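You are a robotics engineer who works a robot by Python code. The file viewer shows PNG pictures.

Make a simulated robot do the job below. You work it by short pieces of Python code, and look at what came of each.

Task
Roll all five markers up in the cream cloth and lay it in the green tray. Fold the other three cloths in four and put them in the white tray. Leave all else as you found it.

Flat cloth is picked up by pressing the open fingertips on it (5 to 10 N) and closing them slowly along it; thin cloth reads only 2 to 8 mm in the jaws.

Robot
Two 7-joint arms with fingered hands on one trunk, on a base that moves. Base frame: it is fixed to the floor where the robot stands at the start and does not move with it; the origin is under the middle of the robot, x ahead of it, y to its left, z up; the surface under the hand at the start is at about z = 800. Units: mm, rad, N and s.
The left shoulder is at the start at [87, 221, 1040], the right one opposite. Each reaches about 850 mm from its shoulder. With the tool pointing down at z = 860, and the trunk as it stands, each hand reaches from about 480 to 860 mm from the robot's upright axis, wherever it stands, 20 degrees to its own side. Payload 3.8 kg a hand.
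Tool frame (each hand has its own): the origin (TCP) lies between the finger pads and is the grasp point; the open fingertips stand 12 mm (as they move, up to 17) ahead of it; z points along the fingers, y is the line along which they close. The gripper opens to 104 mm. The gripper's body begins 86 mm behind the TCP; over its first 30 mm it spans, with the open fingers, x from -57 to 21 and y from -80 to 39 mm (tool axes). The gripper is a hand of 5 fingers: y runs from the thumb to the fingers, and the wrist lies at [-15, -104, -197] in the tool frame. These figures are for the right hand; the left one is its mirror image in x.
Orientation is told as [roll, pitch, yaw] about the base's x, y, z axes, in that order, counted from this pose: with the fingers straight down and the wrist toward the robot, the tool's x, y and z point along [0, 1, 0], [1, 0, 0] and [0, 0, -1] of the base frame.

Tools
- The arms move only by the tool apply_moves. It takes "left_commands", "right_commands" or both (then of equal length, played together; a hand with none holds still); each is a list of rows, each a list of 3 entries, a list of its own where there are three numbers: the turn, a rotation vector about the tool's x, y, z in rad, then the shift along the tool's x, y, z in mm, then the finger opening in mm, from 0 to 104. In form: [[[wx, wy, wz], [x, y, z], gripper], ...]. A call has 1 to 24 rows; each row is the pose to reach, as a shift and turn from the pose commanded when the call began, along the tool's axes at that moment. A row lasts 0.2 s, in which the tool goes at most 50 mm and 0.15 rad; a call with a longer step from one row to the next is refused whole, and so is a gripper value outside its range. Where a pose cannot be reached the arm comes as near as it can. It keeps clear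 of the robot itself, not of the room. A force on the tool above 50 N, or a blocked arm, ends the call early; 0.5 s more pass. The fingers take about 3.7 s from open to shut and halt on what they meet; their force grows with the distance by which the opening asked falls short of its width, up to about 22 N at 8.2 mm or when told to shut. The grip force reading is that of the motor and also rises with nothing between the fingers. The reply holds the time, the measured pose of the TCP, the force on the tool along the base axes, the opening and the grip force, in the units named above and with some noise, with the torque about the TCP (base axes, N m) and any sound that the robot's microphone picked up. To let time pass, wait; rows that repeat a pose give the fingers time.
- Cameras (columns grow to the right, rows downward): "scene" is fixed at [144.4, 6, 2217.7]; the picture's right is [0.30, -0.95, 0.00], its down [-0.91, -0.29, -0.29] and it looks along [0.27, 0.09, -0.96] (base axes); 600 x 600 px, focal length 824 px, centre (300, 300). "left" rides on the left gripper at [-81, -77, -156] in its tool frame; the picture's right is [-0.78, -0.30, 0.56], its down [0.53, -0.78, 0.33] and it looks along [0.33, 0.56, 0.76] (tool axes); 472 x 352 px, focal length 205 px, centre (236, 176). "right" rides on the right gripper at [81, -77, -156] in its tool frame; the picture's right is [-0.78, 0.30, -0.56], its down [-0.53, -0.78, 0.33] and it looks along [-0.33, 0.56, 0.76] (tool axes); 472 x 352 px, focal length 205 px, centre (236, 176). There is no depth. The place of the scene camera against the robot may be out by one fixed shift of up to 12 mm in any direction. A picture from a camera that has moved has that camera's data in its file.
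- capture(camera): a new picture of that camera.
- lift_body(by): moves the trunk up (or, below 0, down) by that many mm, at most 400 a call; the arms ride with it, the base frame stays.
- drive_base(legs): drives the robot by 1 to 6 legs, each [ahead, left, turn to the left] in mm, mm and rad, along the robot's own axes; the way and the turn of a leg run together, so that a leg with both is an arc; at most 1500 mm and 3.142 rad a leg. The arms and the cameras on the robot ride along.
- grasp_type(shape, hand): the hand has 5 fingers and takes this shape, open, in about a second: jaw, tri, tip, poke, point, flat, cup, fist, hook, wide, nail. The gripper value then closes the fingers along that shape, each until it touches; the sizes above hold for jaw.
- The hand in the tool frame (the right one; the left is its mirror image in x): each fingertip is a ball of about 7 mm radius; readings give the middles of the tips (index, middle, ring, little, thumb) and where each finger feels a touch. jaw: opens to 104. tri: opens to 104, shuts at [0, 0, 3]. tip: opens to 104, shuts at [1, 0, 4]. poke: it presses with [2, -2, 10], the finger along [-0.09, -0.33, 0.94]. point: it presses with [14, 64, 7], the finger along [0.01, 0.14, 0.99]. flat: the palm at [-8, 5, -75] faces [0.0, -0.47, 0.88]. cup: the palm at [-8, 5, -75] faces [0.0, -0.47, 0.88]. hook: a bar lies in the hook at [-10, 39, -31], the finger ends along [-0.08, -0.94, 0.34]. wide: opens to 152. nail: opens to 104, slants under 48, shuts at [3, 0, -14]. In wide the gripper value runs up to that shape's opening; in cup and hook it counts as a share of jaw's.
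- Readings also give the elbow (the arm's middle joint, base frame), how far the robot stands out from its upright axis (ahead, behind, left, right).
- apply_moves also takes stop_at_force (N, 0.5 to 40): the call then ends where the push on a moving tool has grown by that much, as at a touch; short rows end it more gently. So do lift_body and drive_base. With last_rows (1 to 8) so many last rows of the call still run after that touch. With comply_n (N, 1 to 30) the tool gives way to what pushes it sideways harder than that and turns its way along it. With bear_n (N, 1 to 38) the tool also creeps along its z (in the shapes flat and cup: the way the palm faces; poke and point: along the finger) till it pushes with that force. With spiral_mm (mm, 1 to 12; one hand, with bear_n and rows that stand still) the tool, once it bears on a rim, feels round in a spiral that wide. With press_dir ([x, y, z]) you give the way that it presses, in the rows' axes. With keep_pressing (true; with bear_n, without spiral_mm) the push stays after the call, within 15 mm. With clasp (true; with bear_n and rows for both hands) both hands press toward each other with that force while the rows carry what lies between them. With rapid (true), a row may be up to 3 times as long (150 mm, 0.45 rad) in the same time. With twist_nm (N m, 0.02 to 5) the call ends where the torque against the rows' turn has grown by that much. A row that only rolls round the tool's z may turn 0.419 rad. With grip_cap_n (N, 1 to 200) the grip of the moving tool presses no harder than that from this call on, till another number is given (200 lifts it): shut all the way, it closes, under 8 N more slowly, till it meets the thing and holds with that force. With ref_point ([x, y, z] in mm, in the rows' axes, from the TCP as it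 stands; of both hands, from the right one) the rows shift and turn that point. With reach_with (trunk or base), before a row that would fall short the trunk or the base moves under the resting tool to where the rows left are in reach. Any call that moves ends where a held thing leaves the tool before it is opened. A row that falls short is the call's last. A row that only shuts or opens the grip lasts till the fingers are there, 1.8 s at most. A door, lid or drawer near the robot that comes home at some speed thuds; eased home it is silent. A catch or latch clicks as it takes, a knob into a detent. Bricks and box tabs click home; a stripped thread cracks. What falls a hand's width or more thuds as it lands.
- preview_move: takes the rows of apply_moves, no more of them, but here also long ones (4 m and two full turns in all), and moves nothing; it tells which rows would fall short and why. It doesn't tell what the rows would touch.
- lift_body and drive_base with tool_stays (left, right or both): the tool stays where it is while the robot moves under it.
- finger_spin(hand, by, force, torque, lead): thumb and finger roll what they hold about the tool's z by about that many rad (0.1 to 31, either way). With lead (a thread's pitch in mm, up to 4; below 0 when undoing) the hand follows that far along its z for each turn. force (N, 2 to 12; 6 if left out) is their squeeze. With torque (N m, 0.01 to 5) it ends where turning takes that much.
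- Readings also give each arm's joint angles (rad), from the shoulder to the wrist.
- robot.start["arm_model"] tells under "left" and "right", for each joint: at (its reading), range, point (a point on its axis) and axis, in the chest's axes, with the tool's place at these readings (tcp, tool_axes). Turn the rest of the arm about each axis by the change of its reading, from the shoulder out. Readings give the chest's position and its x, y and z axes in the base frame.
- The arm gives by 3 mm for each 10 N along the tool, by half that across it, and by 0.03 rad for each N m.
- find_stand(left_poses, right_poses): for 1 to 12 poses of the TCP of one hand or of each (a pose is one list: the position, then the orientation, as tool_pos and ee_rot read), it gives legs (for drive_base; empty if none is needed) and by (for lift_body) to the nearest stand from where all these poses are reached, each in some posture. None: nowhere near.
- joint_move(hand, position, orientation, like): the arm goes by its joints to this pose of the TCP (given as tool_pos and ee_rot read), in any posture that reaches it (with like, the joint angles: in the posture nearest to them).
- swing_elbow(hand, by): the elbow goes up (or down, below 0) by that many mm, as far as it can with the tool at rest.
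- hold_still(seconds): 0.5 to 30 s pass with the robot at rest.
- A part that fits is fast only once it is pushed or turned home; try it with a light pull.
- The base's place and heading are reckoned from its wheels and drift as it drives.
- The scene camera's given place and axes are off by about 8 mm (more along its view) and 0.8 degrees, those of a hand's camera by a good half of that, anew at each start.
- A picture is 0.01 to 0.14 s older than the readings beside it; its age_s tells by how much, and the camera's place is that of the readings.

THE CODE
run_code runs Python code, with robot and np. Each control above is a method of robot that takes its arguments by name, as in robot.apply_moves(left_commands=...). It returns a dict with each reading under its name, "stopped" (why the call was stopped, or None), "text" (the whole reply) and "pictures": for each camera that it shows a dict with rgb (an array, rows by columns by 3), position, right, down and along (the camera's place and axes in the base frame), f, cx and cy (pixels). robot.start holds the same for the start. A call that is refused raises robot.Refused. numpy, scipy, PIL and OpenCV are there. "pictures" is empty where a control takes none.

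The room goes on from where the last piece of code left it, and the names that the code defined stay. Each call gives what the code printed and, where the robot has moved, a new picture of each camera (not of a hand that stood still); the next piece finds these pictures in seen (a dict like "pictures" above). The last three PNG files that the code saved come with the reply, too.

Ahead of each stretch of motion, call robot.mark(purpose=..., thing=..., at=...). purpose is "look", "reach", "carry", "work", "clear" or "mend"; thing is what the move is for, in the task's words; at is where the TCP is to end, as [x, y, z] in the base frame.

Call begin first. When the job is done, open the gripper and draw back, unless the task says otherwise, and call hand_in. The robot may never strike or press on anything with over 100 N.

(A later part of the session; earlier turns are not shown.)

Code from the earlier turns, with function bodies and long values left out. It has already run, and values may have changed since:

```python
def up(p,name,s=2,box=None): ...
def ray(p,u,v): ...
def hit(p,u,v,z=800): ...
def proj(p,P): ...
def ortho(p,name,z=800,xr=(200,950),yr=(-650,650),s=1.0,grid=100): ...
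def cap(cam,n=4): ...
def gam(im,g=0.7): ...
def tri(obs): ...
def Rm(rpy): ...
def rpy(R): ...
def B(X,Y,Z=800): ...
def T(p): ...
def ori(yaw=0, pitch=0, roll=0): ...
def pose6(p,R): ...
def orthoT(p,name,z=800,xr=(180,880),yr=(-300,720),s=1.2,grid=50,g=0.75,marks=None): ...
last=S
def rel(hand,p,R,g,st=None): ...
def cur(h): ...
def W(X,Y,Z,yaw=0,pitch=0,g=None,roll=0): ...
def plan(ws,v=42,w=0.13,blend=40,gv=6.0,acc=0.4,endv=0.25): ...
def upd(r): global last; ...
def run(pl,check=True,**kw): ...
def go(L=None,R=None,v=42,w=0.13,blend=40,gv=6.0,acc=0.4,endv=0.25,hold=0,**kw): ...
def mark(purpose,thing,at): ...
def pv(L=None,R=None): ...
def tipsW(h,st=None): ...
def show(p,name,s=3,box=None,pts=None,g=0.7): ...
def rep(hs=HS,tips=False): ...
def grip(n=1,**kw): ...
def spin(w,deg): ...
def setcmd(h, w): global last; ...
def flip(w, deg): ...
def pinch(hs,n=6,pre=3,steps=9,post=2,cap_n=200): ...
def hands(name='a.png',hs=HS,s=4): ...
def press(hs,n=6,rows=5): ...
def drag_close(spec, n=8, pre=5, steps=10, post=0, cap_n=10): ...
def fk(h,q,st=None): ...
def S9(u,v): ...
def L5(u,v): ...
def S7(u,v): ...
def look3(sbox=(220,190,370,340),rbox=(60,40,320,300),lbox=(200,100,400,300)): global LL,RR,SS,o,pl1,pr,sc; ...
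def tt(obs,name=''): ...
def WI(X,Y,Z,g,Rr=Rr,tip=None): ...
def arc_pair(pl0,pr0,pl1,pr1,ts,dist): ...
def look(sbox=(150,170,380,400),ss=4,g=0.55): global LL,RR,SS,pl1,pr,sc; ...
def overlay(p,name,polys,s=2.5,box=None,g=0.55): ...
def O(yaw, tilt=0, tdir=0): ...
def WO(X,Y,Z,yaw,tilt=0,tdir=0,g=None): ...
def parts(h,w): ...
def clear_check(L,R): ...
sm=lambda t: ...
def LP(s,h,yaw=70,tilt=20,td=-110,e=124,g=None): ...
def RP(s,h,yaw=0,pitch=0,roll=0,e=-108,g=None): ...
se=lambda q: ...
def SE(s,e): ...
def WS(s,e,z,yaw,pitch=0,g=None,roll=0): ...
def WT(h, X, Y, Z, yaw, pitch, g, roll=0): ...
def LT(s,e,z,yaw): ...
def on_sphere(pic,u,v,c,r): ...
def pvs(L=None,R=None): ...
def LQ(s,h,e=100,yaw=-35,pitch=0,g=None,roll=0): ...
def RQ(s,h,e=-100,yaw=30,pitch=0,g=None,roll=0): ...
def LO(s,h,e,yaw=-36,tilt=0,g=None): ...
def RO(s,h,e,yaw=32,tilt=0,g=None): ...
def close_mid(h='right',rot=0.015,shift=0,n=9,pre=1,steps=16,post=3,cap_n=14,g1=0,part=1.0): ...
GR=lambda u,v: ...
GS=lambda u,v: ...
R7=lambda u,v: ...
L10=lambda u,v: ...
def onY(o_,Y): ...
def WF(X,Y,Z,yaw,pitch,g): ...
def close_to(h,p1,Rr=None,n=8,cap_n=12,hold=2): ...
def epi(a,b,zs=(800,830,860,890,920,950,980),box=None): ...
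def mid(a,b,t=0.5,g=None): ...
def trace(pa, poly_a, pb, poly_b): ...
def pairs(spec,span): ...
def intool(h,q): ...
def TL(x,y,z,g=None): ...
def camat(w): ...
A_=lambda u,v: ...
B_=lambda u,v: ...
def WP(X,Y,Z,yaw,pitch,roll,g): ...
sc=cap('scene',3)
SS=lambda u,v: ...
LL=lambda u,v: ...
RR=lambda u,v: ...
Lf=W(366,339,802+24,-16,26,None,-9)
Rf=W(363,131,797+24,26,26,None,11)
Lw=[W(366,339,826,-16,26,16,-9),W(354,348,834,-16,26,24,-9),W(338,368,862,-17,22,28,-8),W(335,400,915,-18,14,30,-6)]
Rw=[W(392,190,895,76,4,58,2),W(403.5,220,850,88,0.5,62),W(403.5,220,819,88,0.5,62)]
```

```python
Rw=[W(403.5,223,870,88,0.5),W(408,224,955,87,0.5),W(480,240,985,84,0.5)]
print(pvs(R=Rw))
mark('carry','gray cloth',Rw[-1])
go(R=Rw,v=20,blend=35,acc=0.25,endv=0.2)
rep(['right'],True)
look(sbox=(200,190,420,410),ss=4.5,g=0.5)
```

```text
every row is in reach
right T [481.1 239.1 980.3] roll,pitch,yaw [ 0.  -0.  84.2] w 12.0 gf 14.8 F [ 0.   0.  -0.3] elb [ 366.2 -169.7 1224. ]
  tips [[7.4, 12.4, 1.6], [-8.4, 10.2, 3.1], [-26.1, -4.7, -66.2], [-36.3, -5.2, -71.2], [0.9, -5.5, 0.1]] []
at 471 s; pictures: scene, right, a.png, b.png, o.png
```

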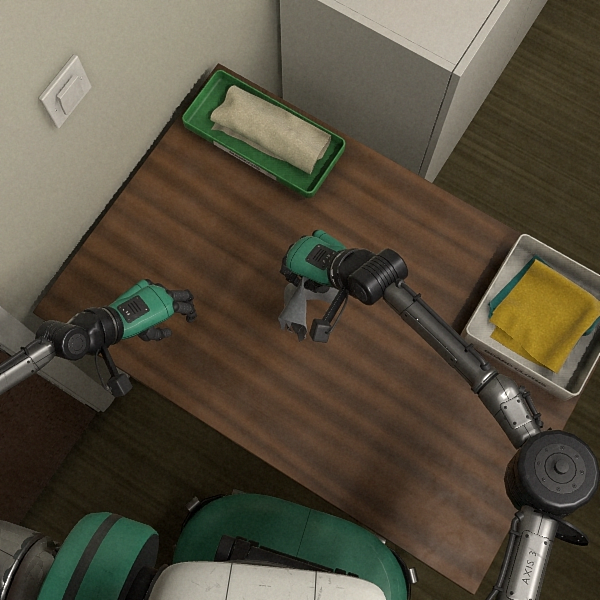

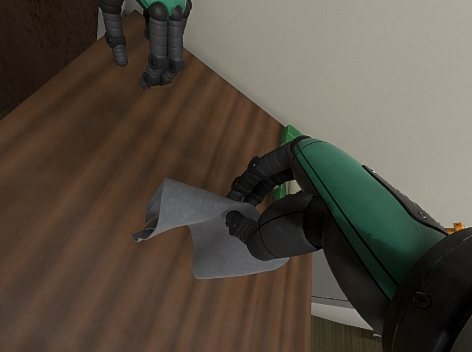

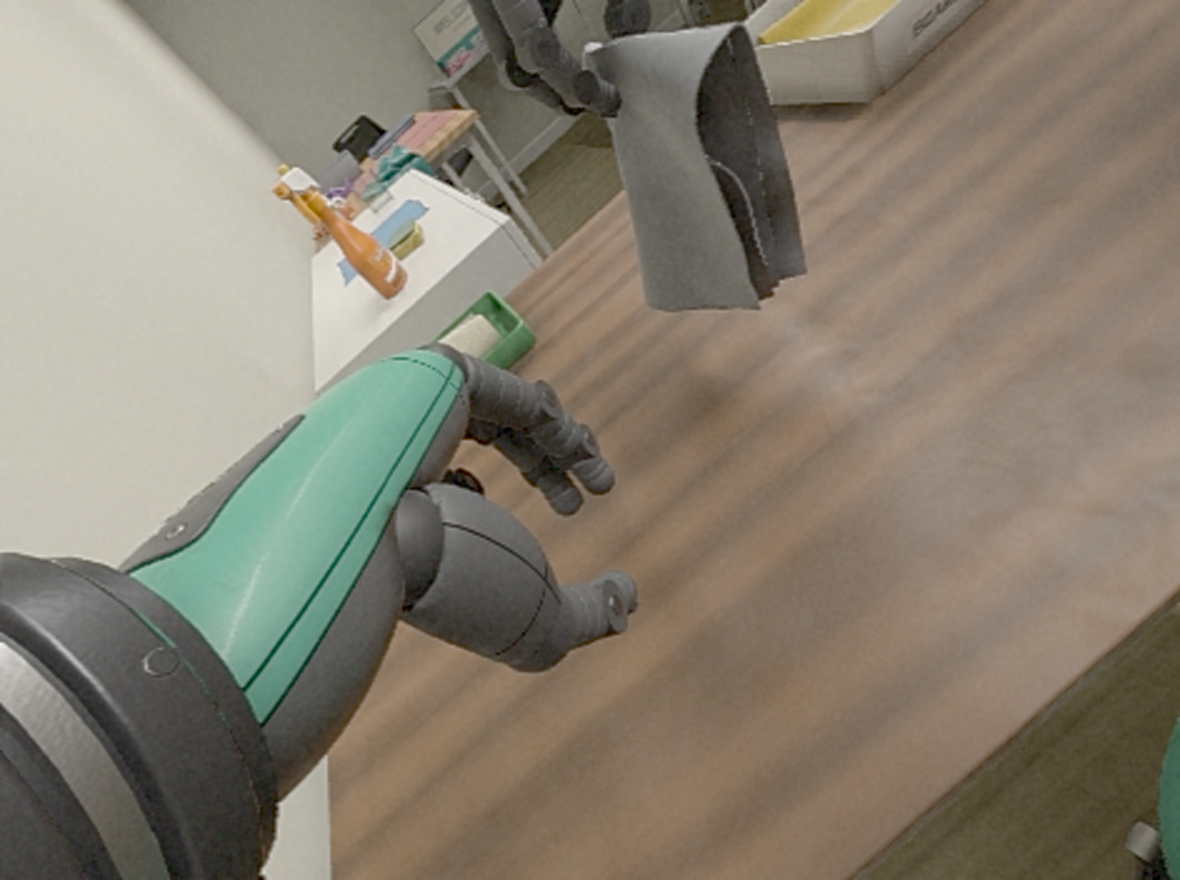

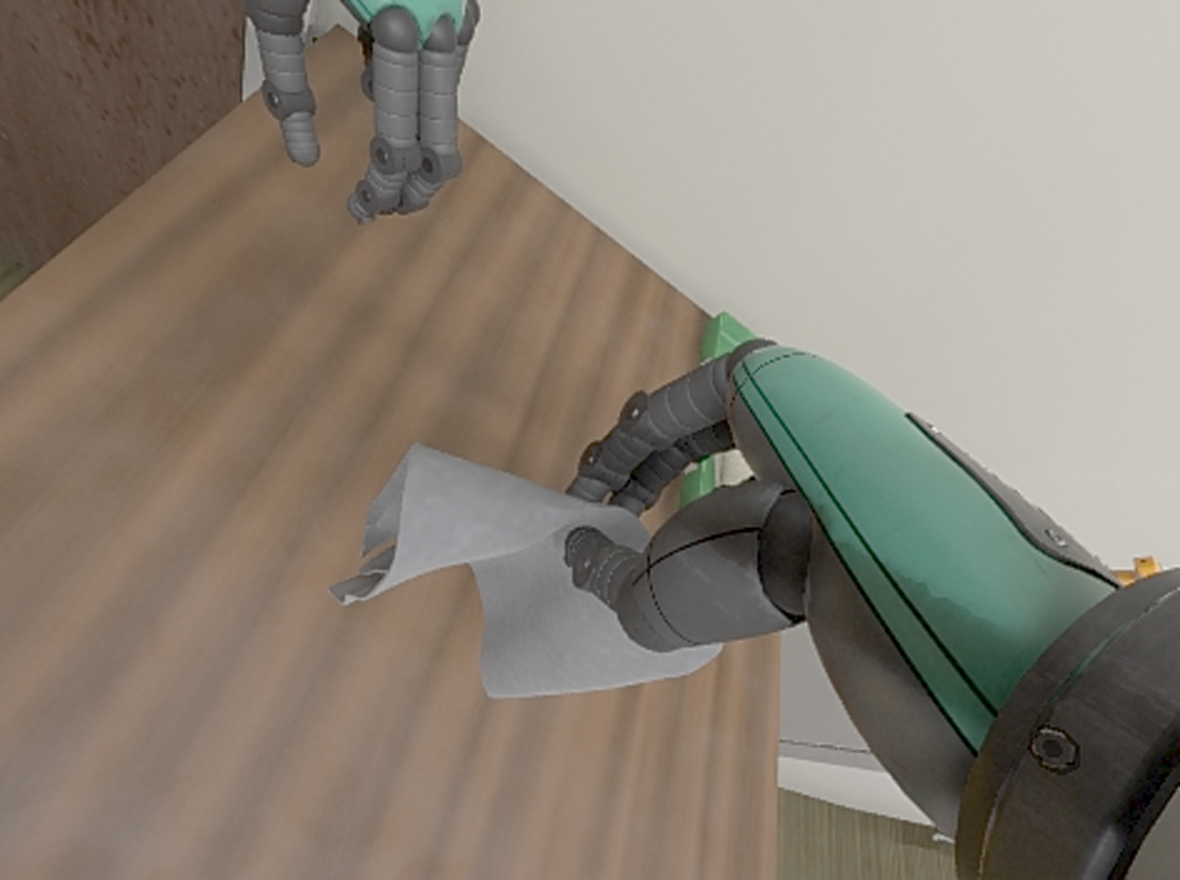

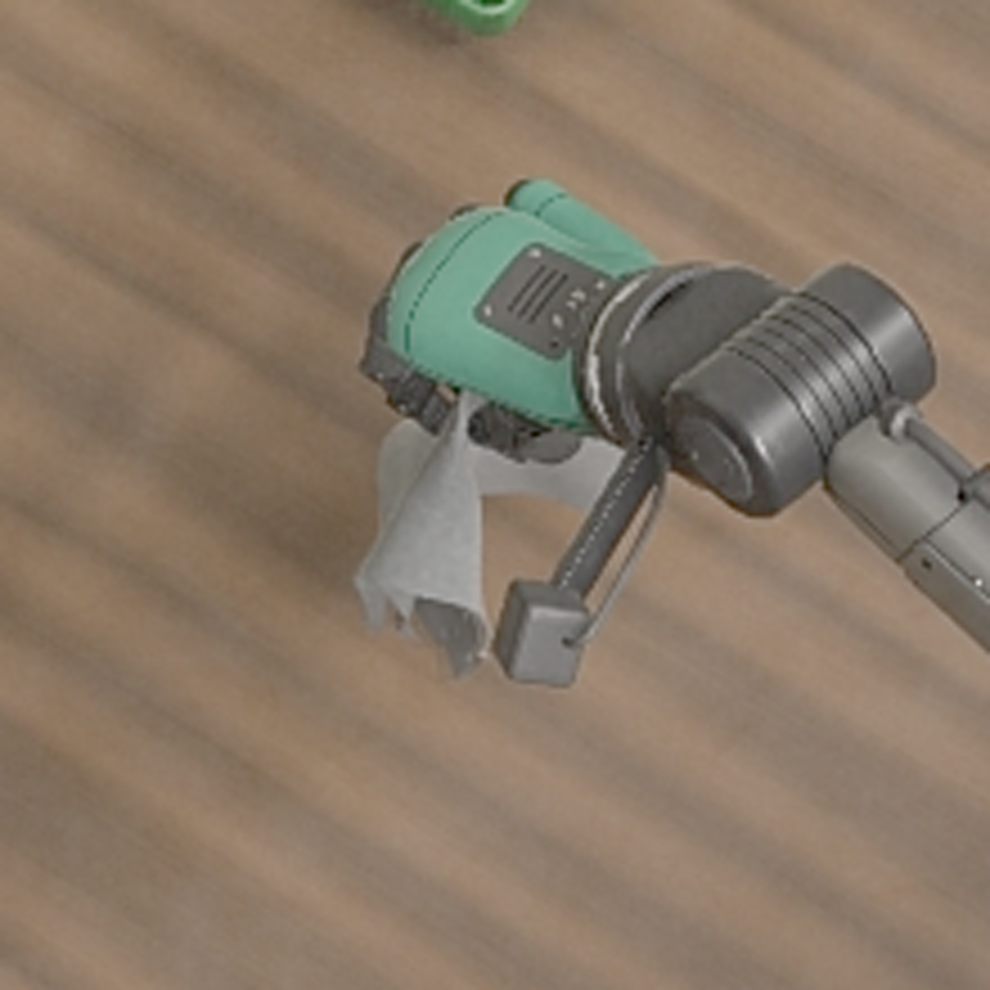

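```python
sc=cap('scene',3); pr=cap('right',4); pl1=cap('left',4)
show(pl1,'a.png',7,(215,0,345,140),None,g=0.45)
show(pr,'b.png',6,(120,160,310,295),None,g=0.45)
show(sc,'o.png',10,(265,255,365,350),None,g=0.45)
LL=lambda u,v:(pl1,215+u/7,v/7); RR=lambda u,v:(pr,120+u/6,160+v/6); SS=lambda u,v:(sc,265+u/10,255+v/10)
```

```text
at 471 s; pictures: a.png, b.png, o.png
```

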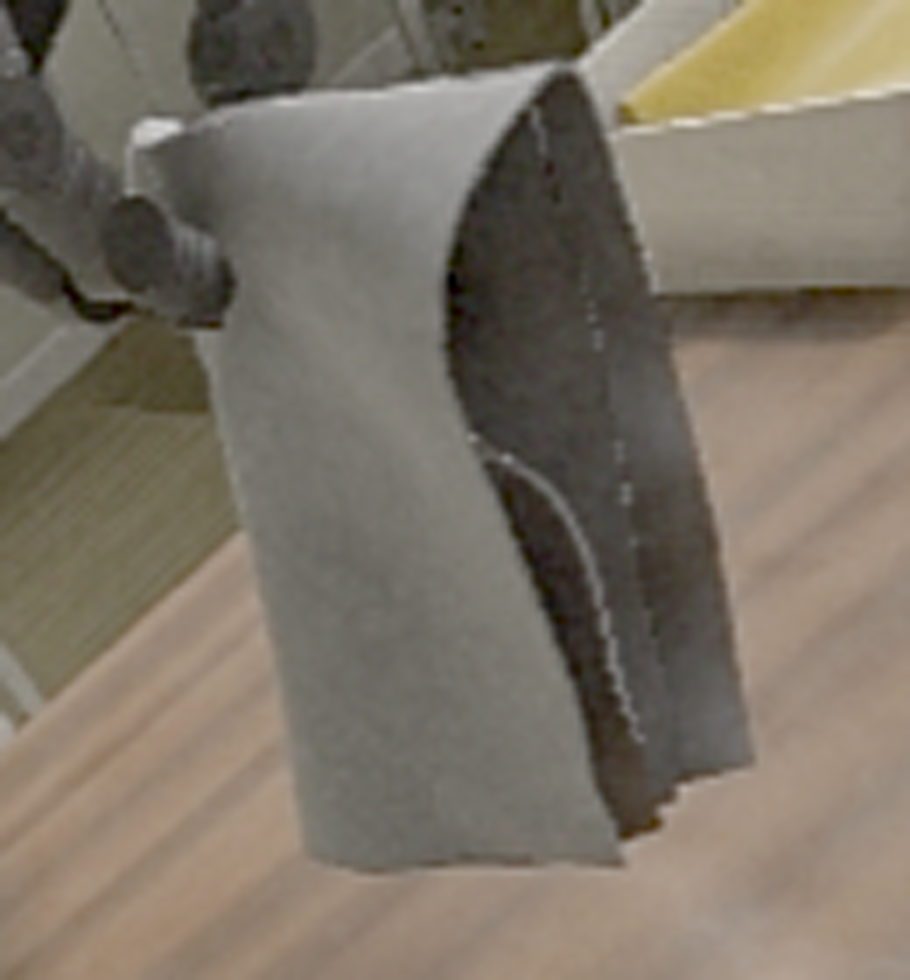

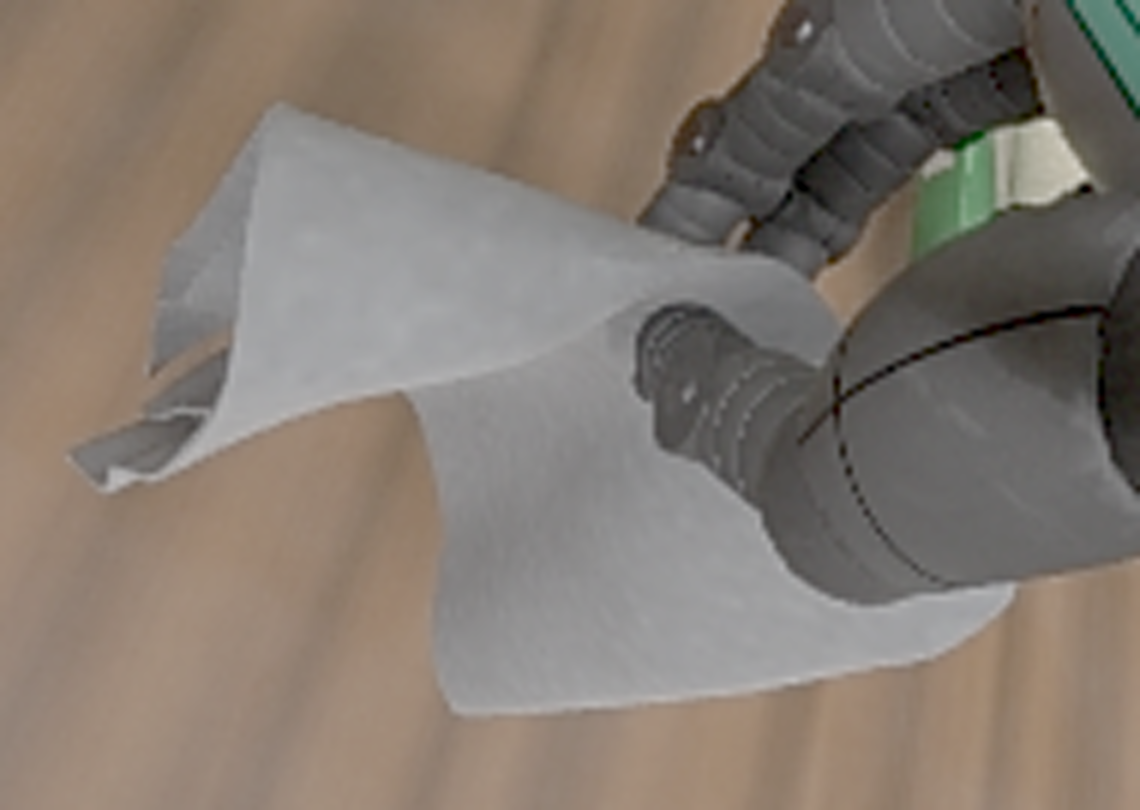

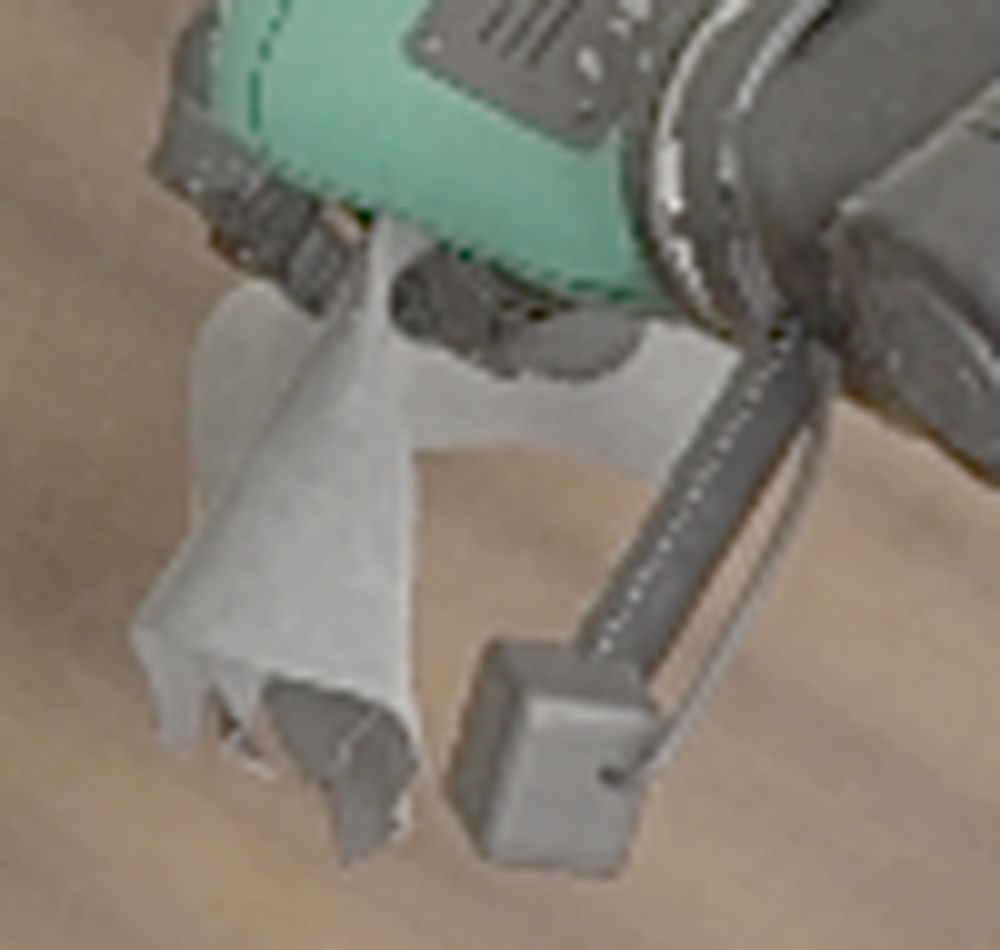

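```python
print(T(cur('right')[0]))
tt([LL(565,65),RR(278,102),SS(135,632)],'ridge near end')
tt([LL(622,865),RR(150,375),SS(190,752)],'near bottom L')
tt([LL(752,762),RR(70,460),SS(350,865)],'near bottom R')
for z in (835,850,865): print('far bottom',T(hit(*RR(455,712),z)),((proj(sc,hit(*RR(455,712),z))-[265,255])*10).round(),'valley',T(hit(*RR(410,395),z)),T(hit(*SS(415,452),z)),T(hit(*SS(655,478),z)))
for z in (950,965,980): print('far top',T(hit(*RR(1015,595),z)),((proj(pl1,hit(*RR(1015,595),z))-[215,0])*7).round())
tt([LL(310,858),SS(215,310)],'back bulge')
```

```text
[481.1 239.1 980.3]
ridge near end [405.5 239.3 994.5] [array([-8.7,  4.5]), array([-3.4, -6.2]), array([4.8, 3.7])]
near bottom L [429.1 246.1 851.9] [array([ 6.3, -0.3]), array([ 6.1, -9.5]), array([4.9, 0.2])]
near bottom R [422.8 217.2 856.9] [array([ 4.9, -0.9]), array([ 5.2, -4.5]), array([ 1.3, -0.1])]
far bottom [524.8 188.6 835. ] [810. 497.] valley [488.5 253.4 835. ] [495.1 251.6 835. ] [513.4 213.5 835. ]
far bottom [518.2 187.7 850. ] [800. 506.] valley [483.7 249.3 850. ] [491.3 249.3 850. ] [509.3 211.6 850. ]
far bottom [511.6 186.8 865. ] [789. 516.] valley [478.9 245.1 865. ] [487.4 247.  865. ] [505.2 209.7 865. ]
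far top [584.8 229.8 950. ] [158. 361.]
far top [569.3 225.  965. ] [168. 286.]
far top [553.7 220.2 980. ] [179. 202.]
back bulge [489.8 290.  872.3] [array([ 1.1, -0.3]), array([-0.5, -0.9])]
at 471 s; pictures: none, as the robot has not moved
```

```python
for pt in (-14,-10,-6,-2):
    Rw=[W(462,60,975,45,0),W(478,-108,955,8,-1),W(569,-120,933,4,pt*0.3),W(644,-120,917,3,pt*0.6),W(708,-120,890,2,pt*0.9),W(741,-120,858,2,pt)]
    rel_=[W(741,-120,857,2,pt,22),W(746,-120,874,2,pt*0.7,24),W(757,-120,897,2,pt*0.2,26),W(735,-125,935,4,4,34)]
    print(pt,pvs(R=Rw+rel_),parts('right',Rw[-1]))
orthoT(sc,'o.png',z=830,xr=(540,840),yr=(-260,40),s=3,g=0.6)
```

```text
-14 right hand would fall short: row 6, 7, 8 (row 6: the arm is stretched; short by 17.0 mm and 0.017 rad; another posture of the arm reaches the last pose) {'wrist': array([ 688.3, -136.8, 1074.3]), 'cam': array([ 701.2,  -40.3, 1028. ])}
-10 right hand would fall short: row 6, 7 (row 6: the arm is stretched; short by 4.0 mm and 0.0 rad; another posture of the arm reaches the last pose) {'wrist': array([ 673.4, -137.4, 1070.1]), 'cam': array([ 689.5,  -40.8, 1025. ])}
-6 every row is in reach {'wrist': array([ 658.7, -137.9, 1064.8]), 'cam': array([ 677.9,  -41.2, 1021.2])}
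-2 every row is in reach {'wrist': array([ 644.5, -138.4, 1058.5]), 'cam': array([ 666.7,  -41.5, 1016.6])}
at 471 s; pictures: scene, o.png
```

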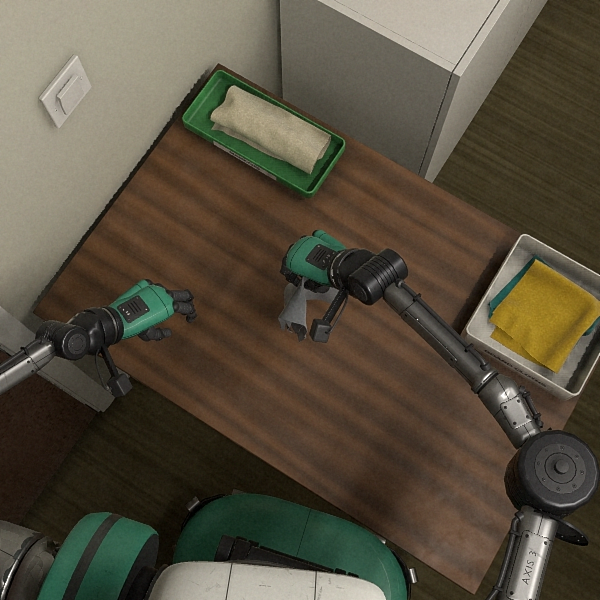

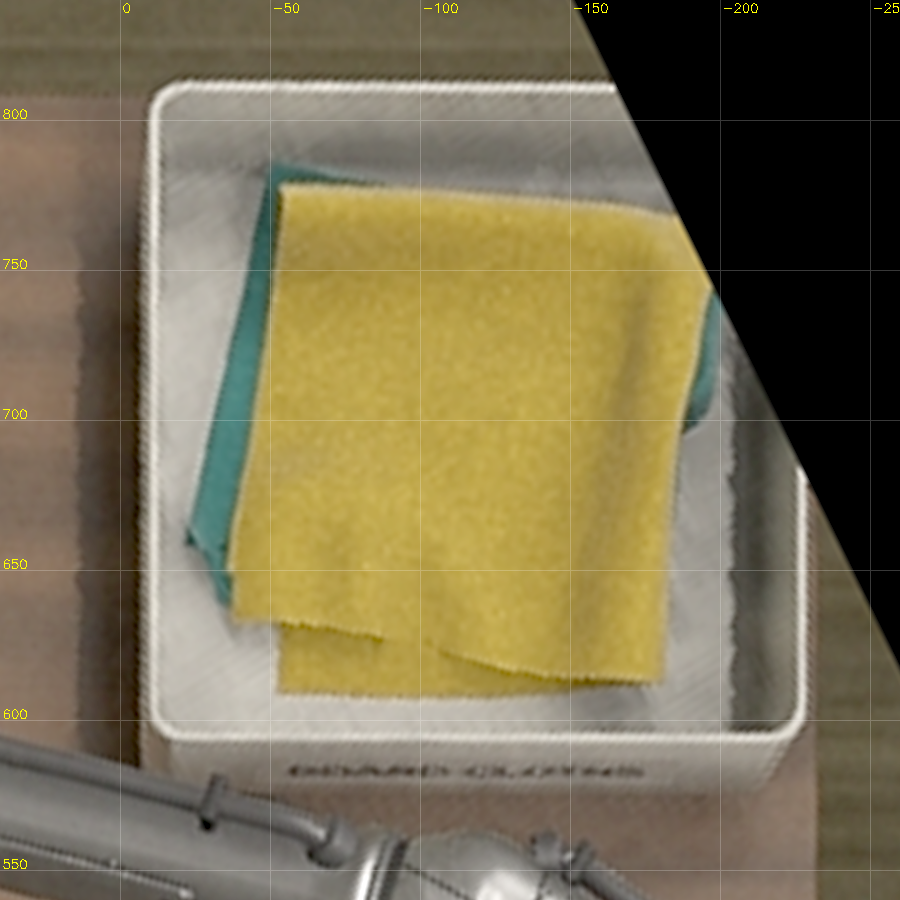

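```python
Rw=[W(462,70,978,46,0),W(476,-108,957,8,-1),W(569,-120,934,4,-2),W(644,-120,918,3,-3),W(690,-120,899,1,-4)]
mark('carry','gray cloth',W(745,-120,858))
go(R=Rw,v=24,w=0.11,blend=55,acc=0.25,endv=0.25)
rep(['right'],True)
look(sbox=(400,200,600,420),ss=4.5,g=0.55)
```

```text
right T [ 689.7 -120.6  897.4] roll,pitch,yaw [ 0.  -4.3  0.9] w 8.1 gf 13.6 F [-0.1 -0.   0. ] elb [ 346.6 -314.1 1213. ]
  tips [[8.0, 11.0, 3.0], [-8.6, 11.0, 3.3], [-26.1, -4.7, -66.2], [-36.3, -5.2, -71.2], [0.9, -4.5, 0.7]] []
at 478 s; pictures: scene, right, a.png, b.png, o.png
```

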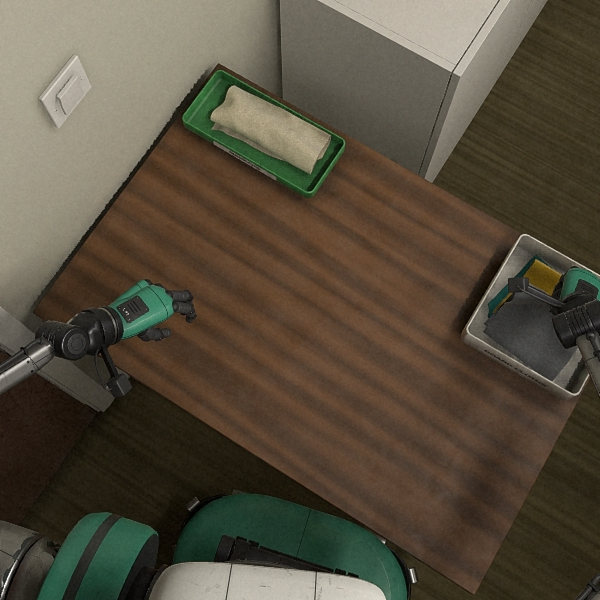

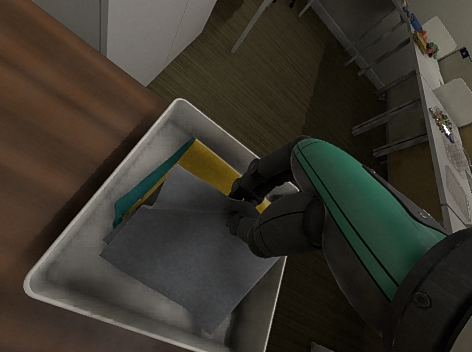

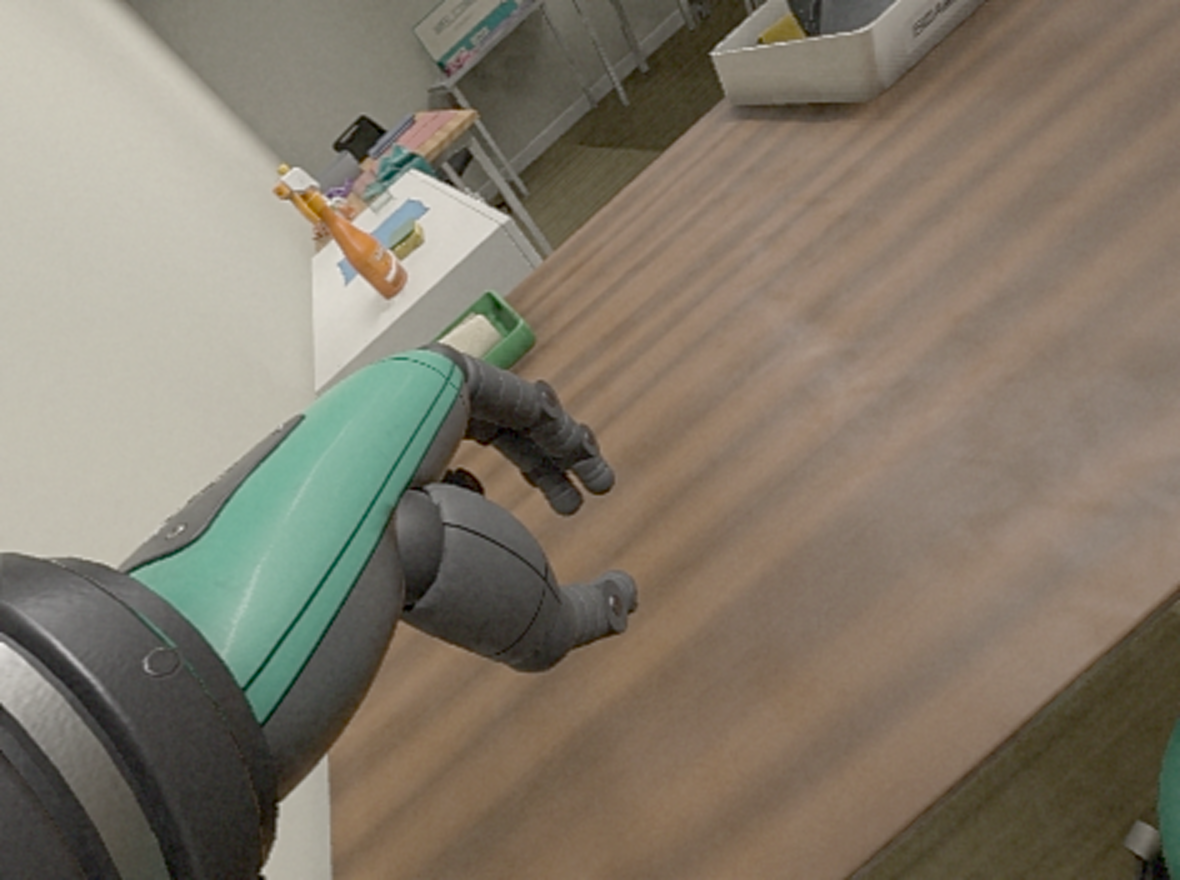

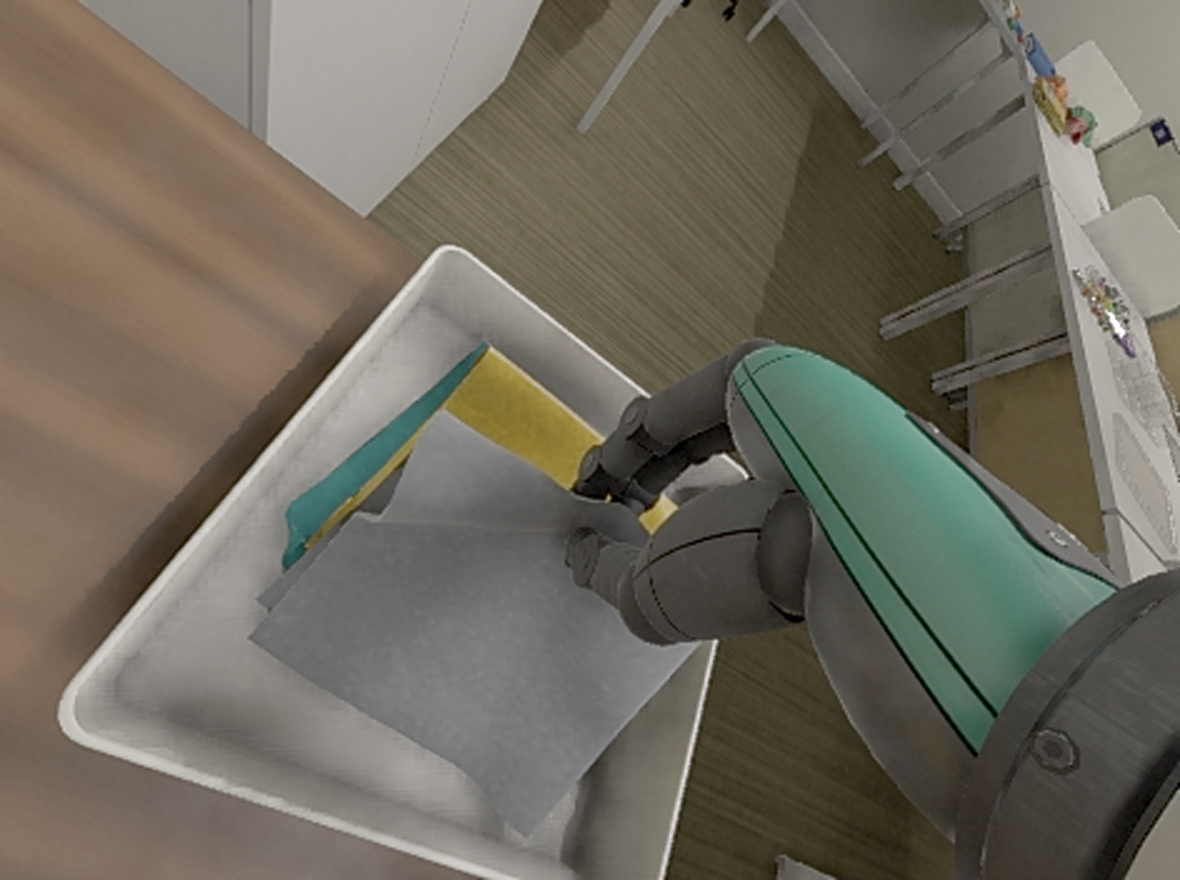

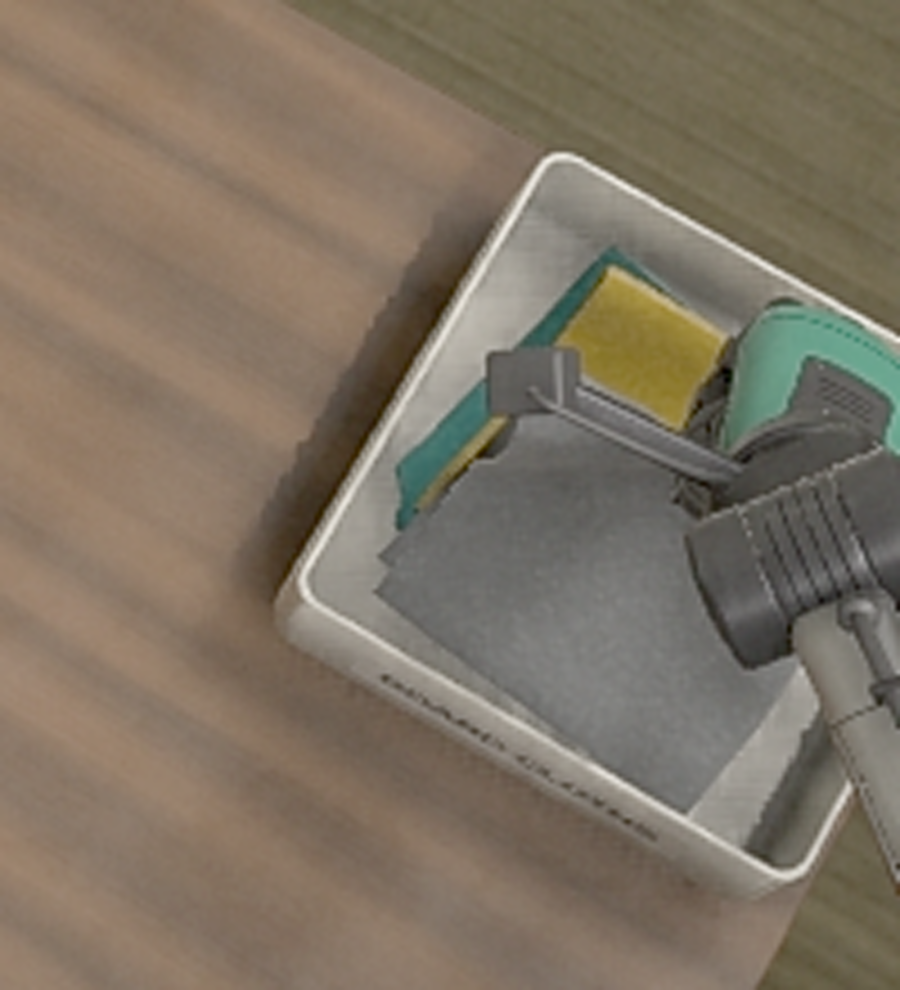

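```python
Rw=[W(720,-120,876,3,-5),W(741,-120,855,4,-5)]
print(pvs(R=Rw))
mark('carry','gray cloth',Rw[-1])
go(R=Rw,v=14,blend=20,acc=0.35,endv=0.25,stop_at_force=6)
rep(['right'])
if not last['stopped']:
    Rw=[W(739,-120,855,4,-5,22),W(743,-120,870,4,-4,24),W(756,-120,893,4,-1,26),W(738,-126,932,6,5,34),W(650,-150,965,14,10,44)]
    print(pvs(R=Rw))
    mark('clear','gray cloth',Rw[-1])
    go(R=Rw,v=20,blend=16,acc=0.5,endv=0.3,gv=5)
    rep(['right'])
look(sbox=(400,200,600,420),ss=4.5,g=0.55)
```

```text
every row is in reach
right T [ 740.8 -119.6  855.2] roll,pitch,yaw [-0.  -4.8  4.2] w 8.1 gf 14.4 F [-0.2  0.1  0. ] elb [ 356.1 -226.2 1172. ]
every row is in reach
right T [ 649.7 -149.9  965.8] roll,pitch,yaw [ 0.  10.  13.9] w 42.0 gf 0.1 F [0.7 0.3 0.5] elb [ 290.1 -410.7 1241. ]
at 485 s; pictures: scene, right, a.png, b.png, o.png
```

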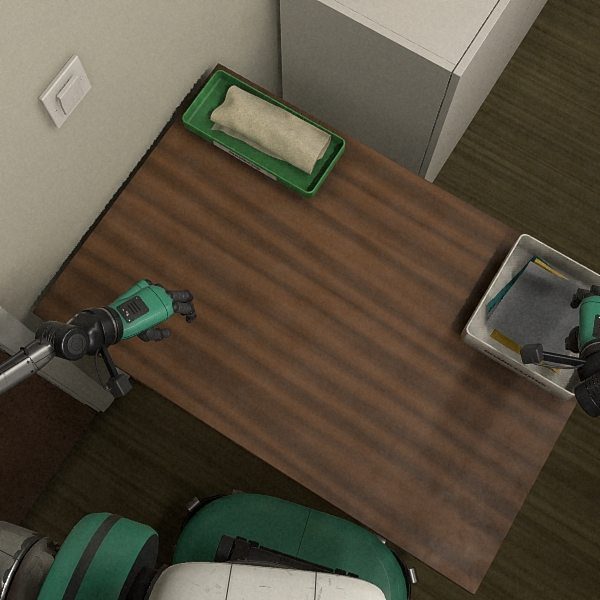

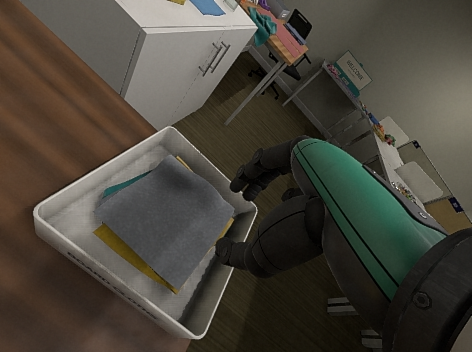

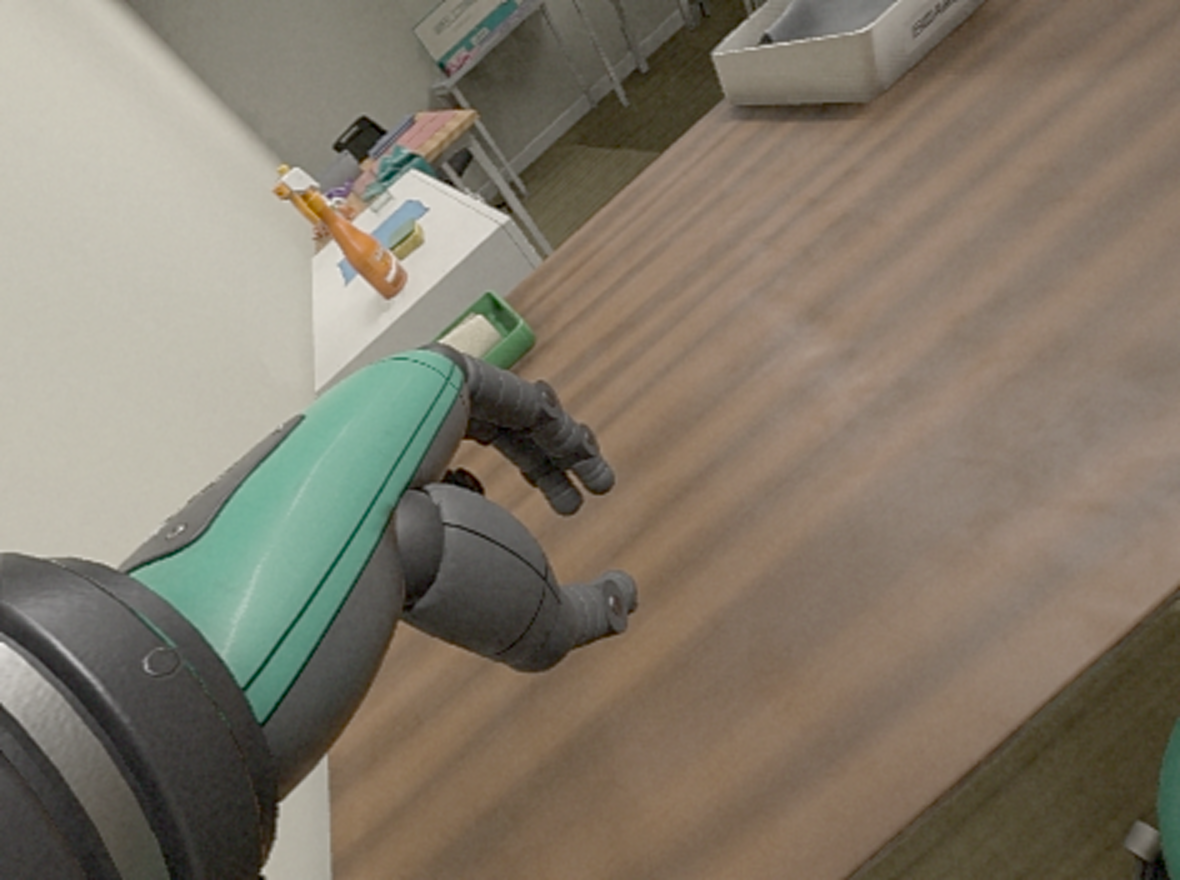

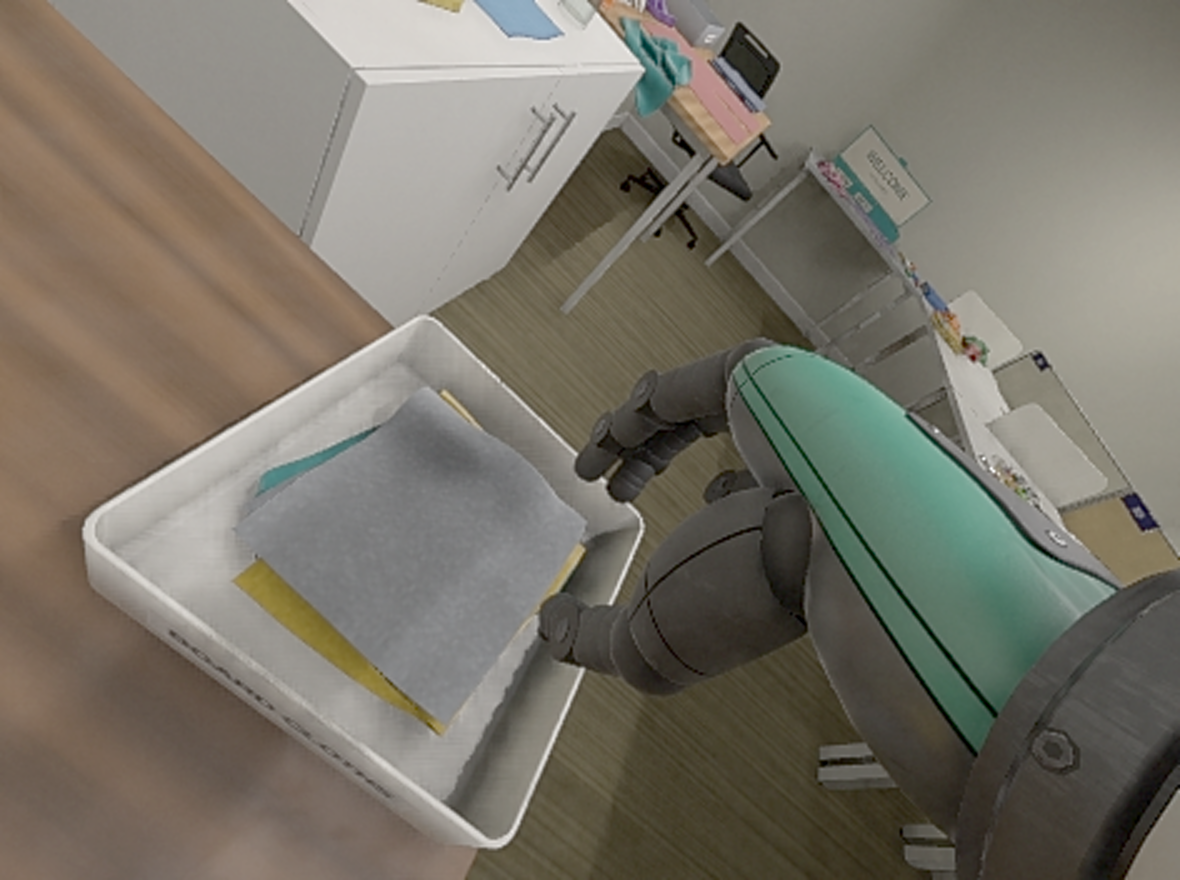

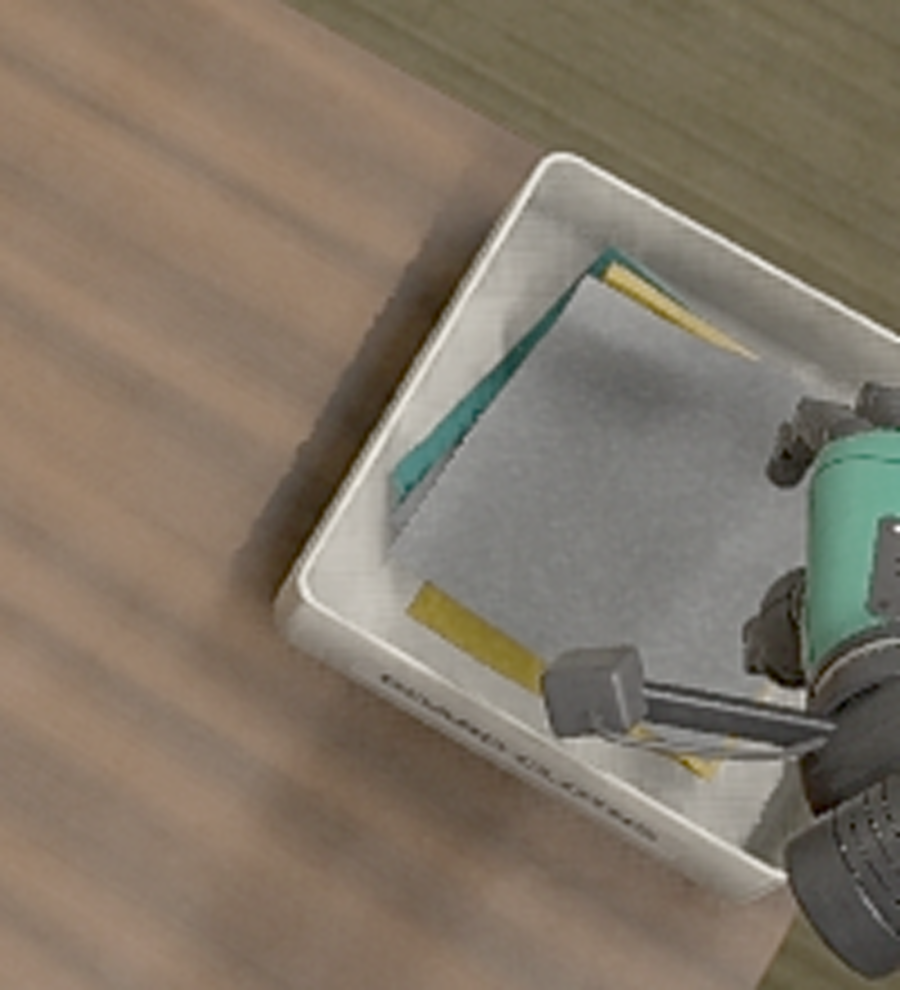

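```python
sc=cap('scene',5); pr=cap('right',5); pl1=cap('left',5)
show(pl1,'a.png',9,(275,0,395,60),None,g=0.5)
show(pr,'b.png',6,(80,135,260,305),None,g=0.6)
show(sc,'o.png',8,(470,235,600,385),None,g=0.6)
LL=lambda u,v:(pl1,275+u/9,v/9); RR=lambda u,v:(pr,80+u/6,135+v/6); SS=lambda u,v:(sc,470+u/8,235+v/8)
```

```text
at 485 s; pictures: a.png, b.png, o.png
```

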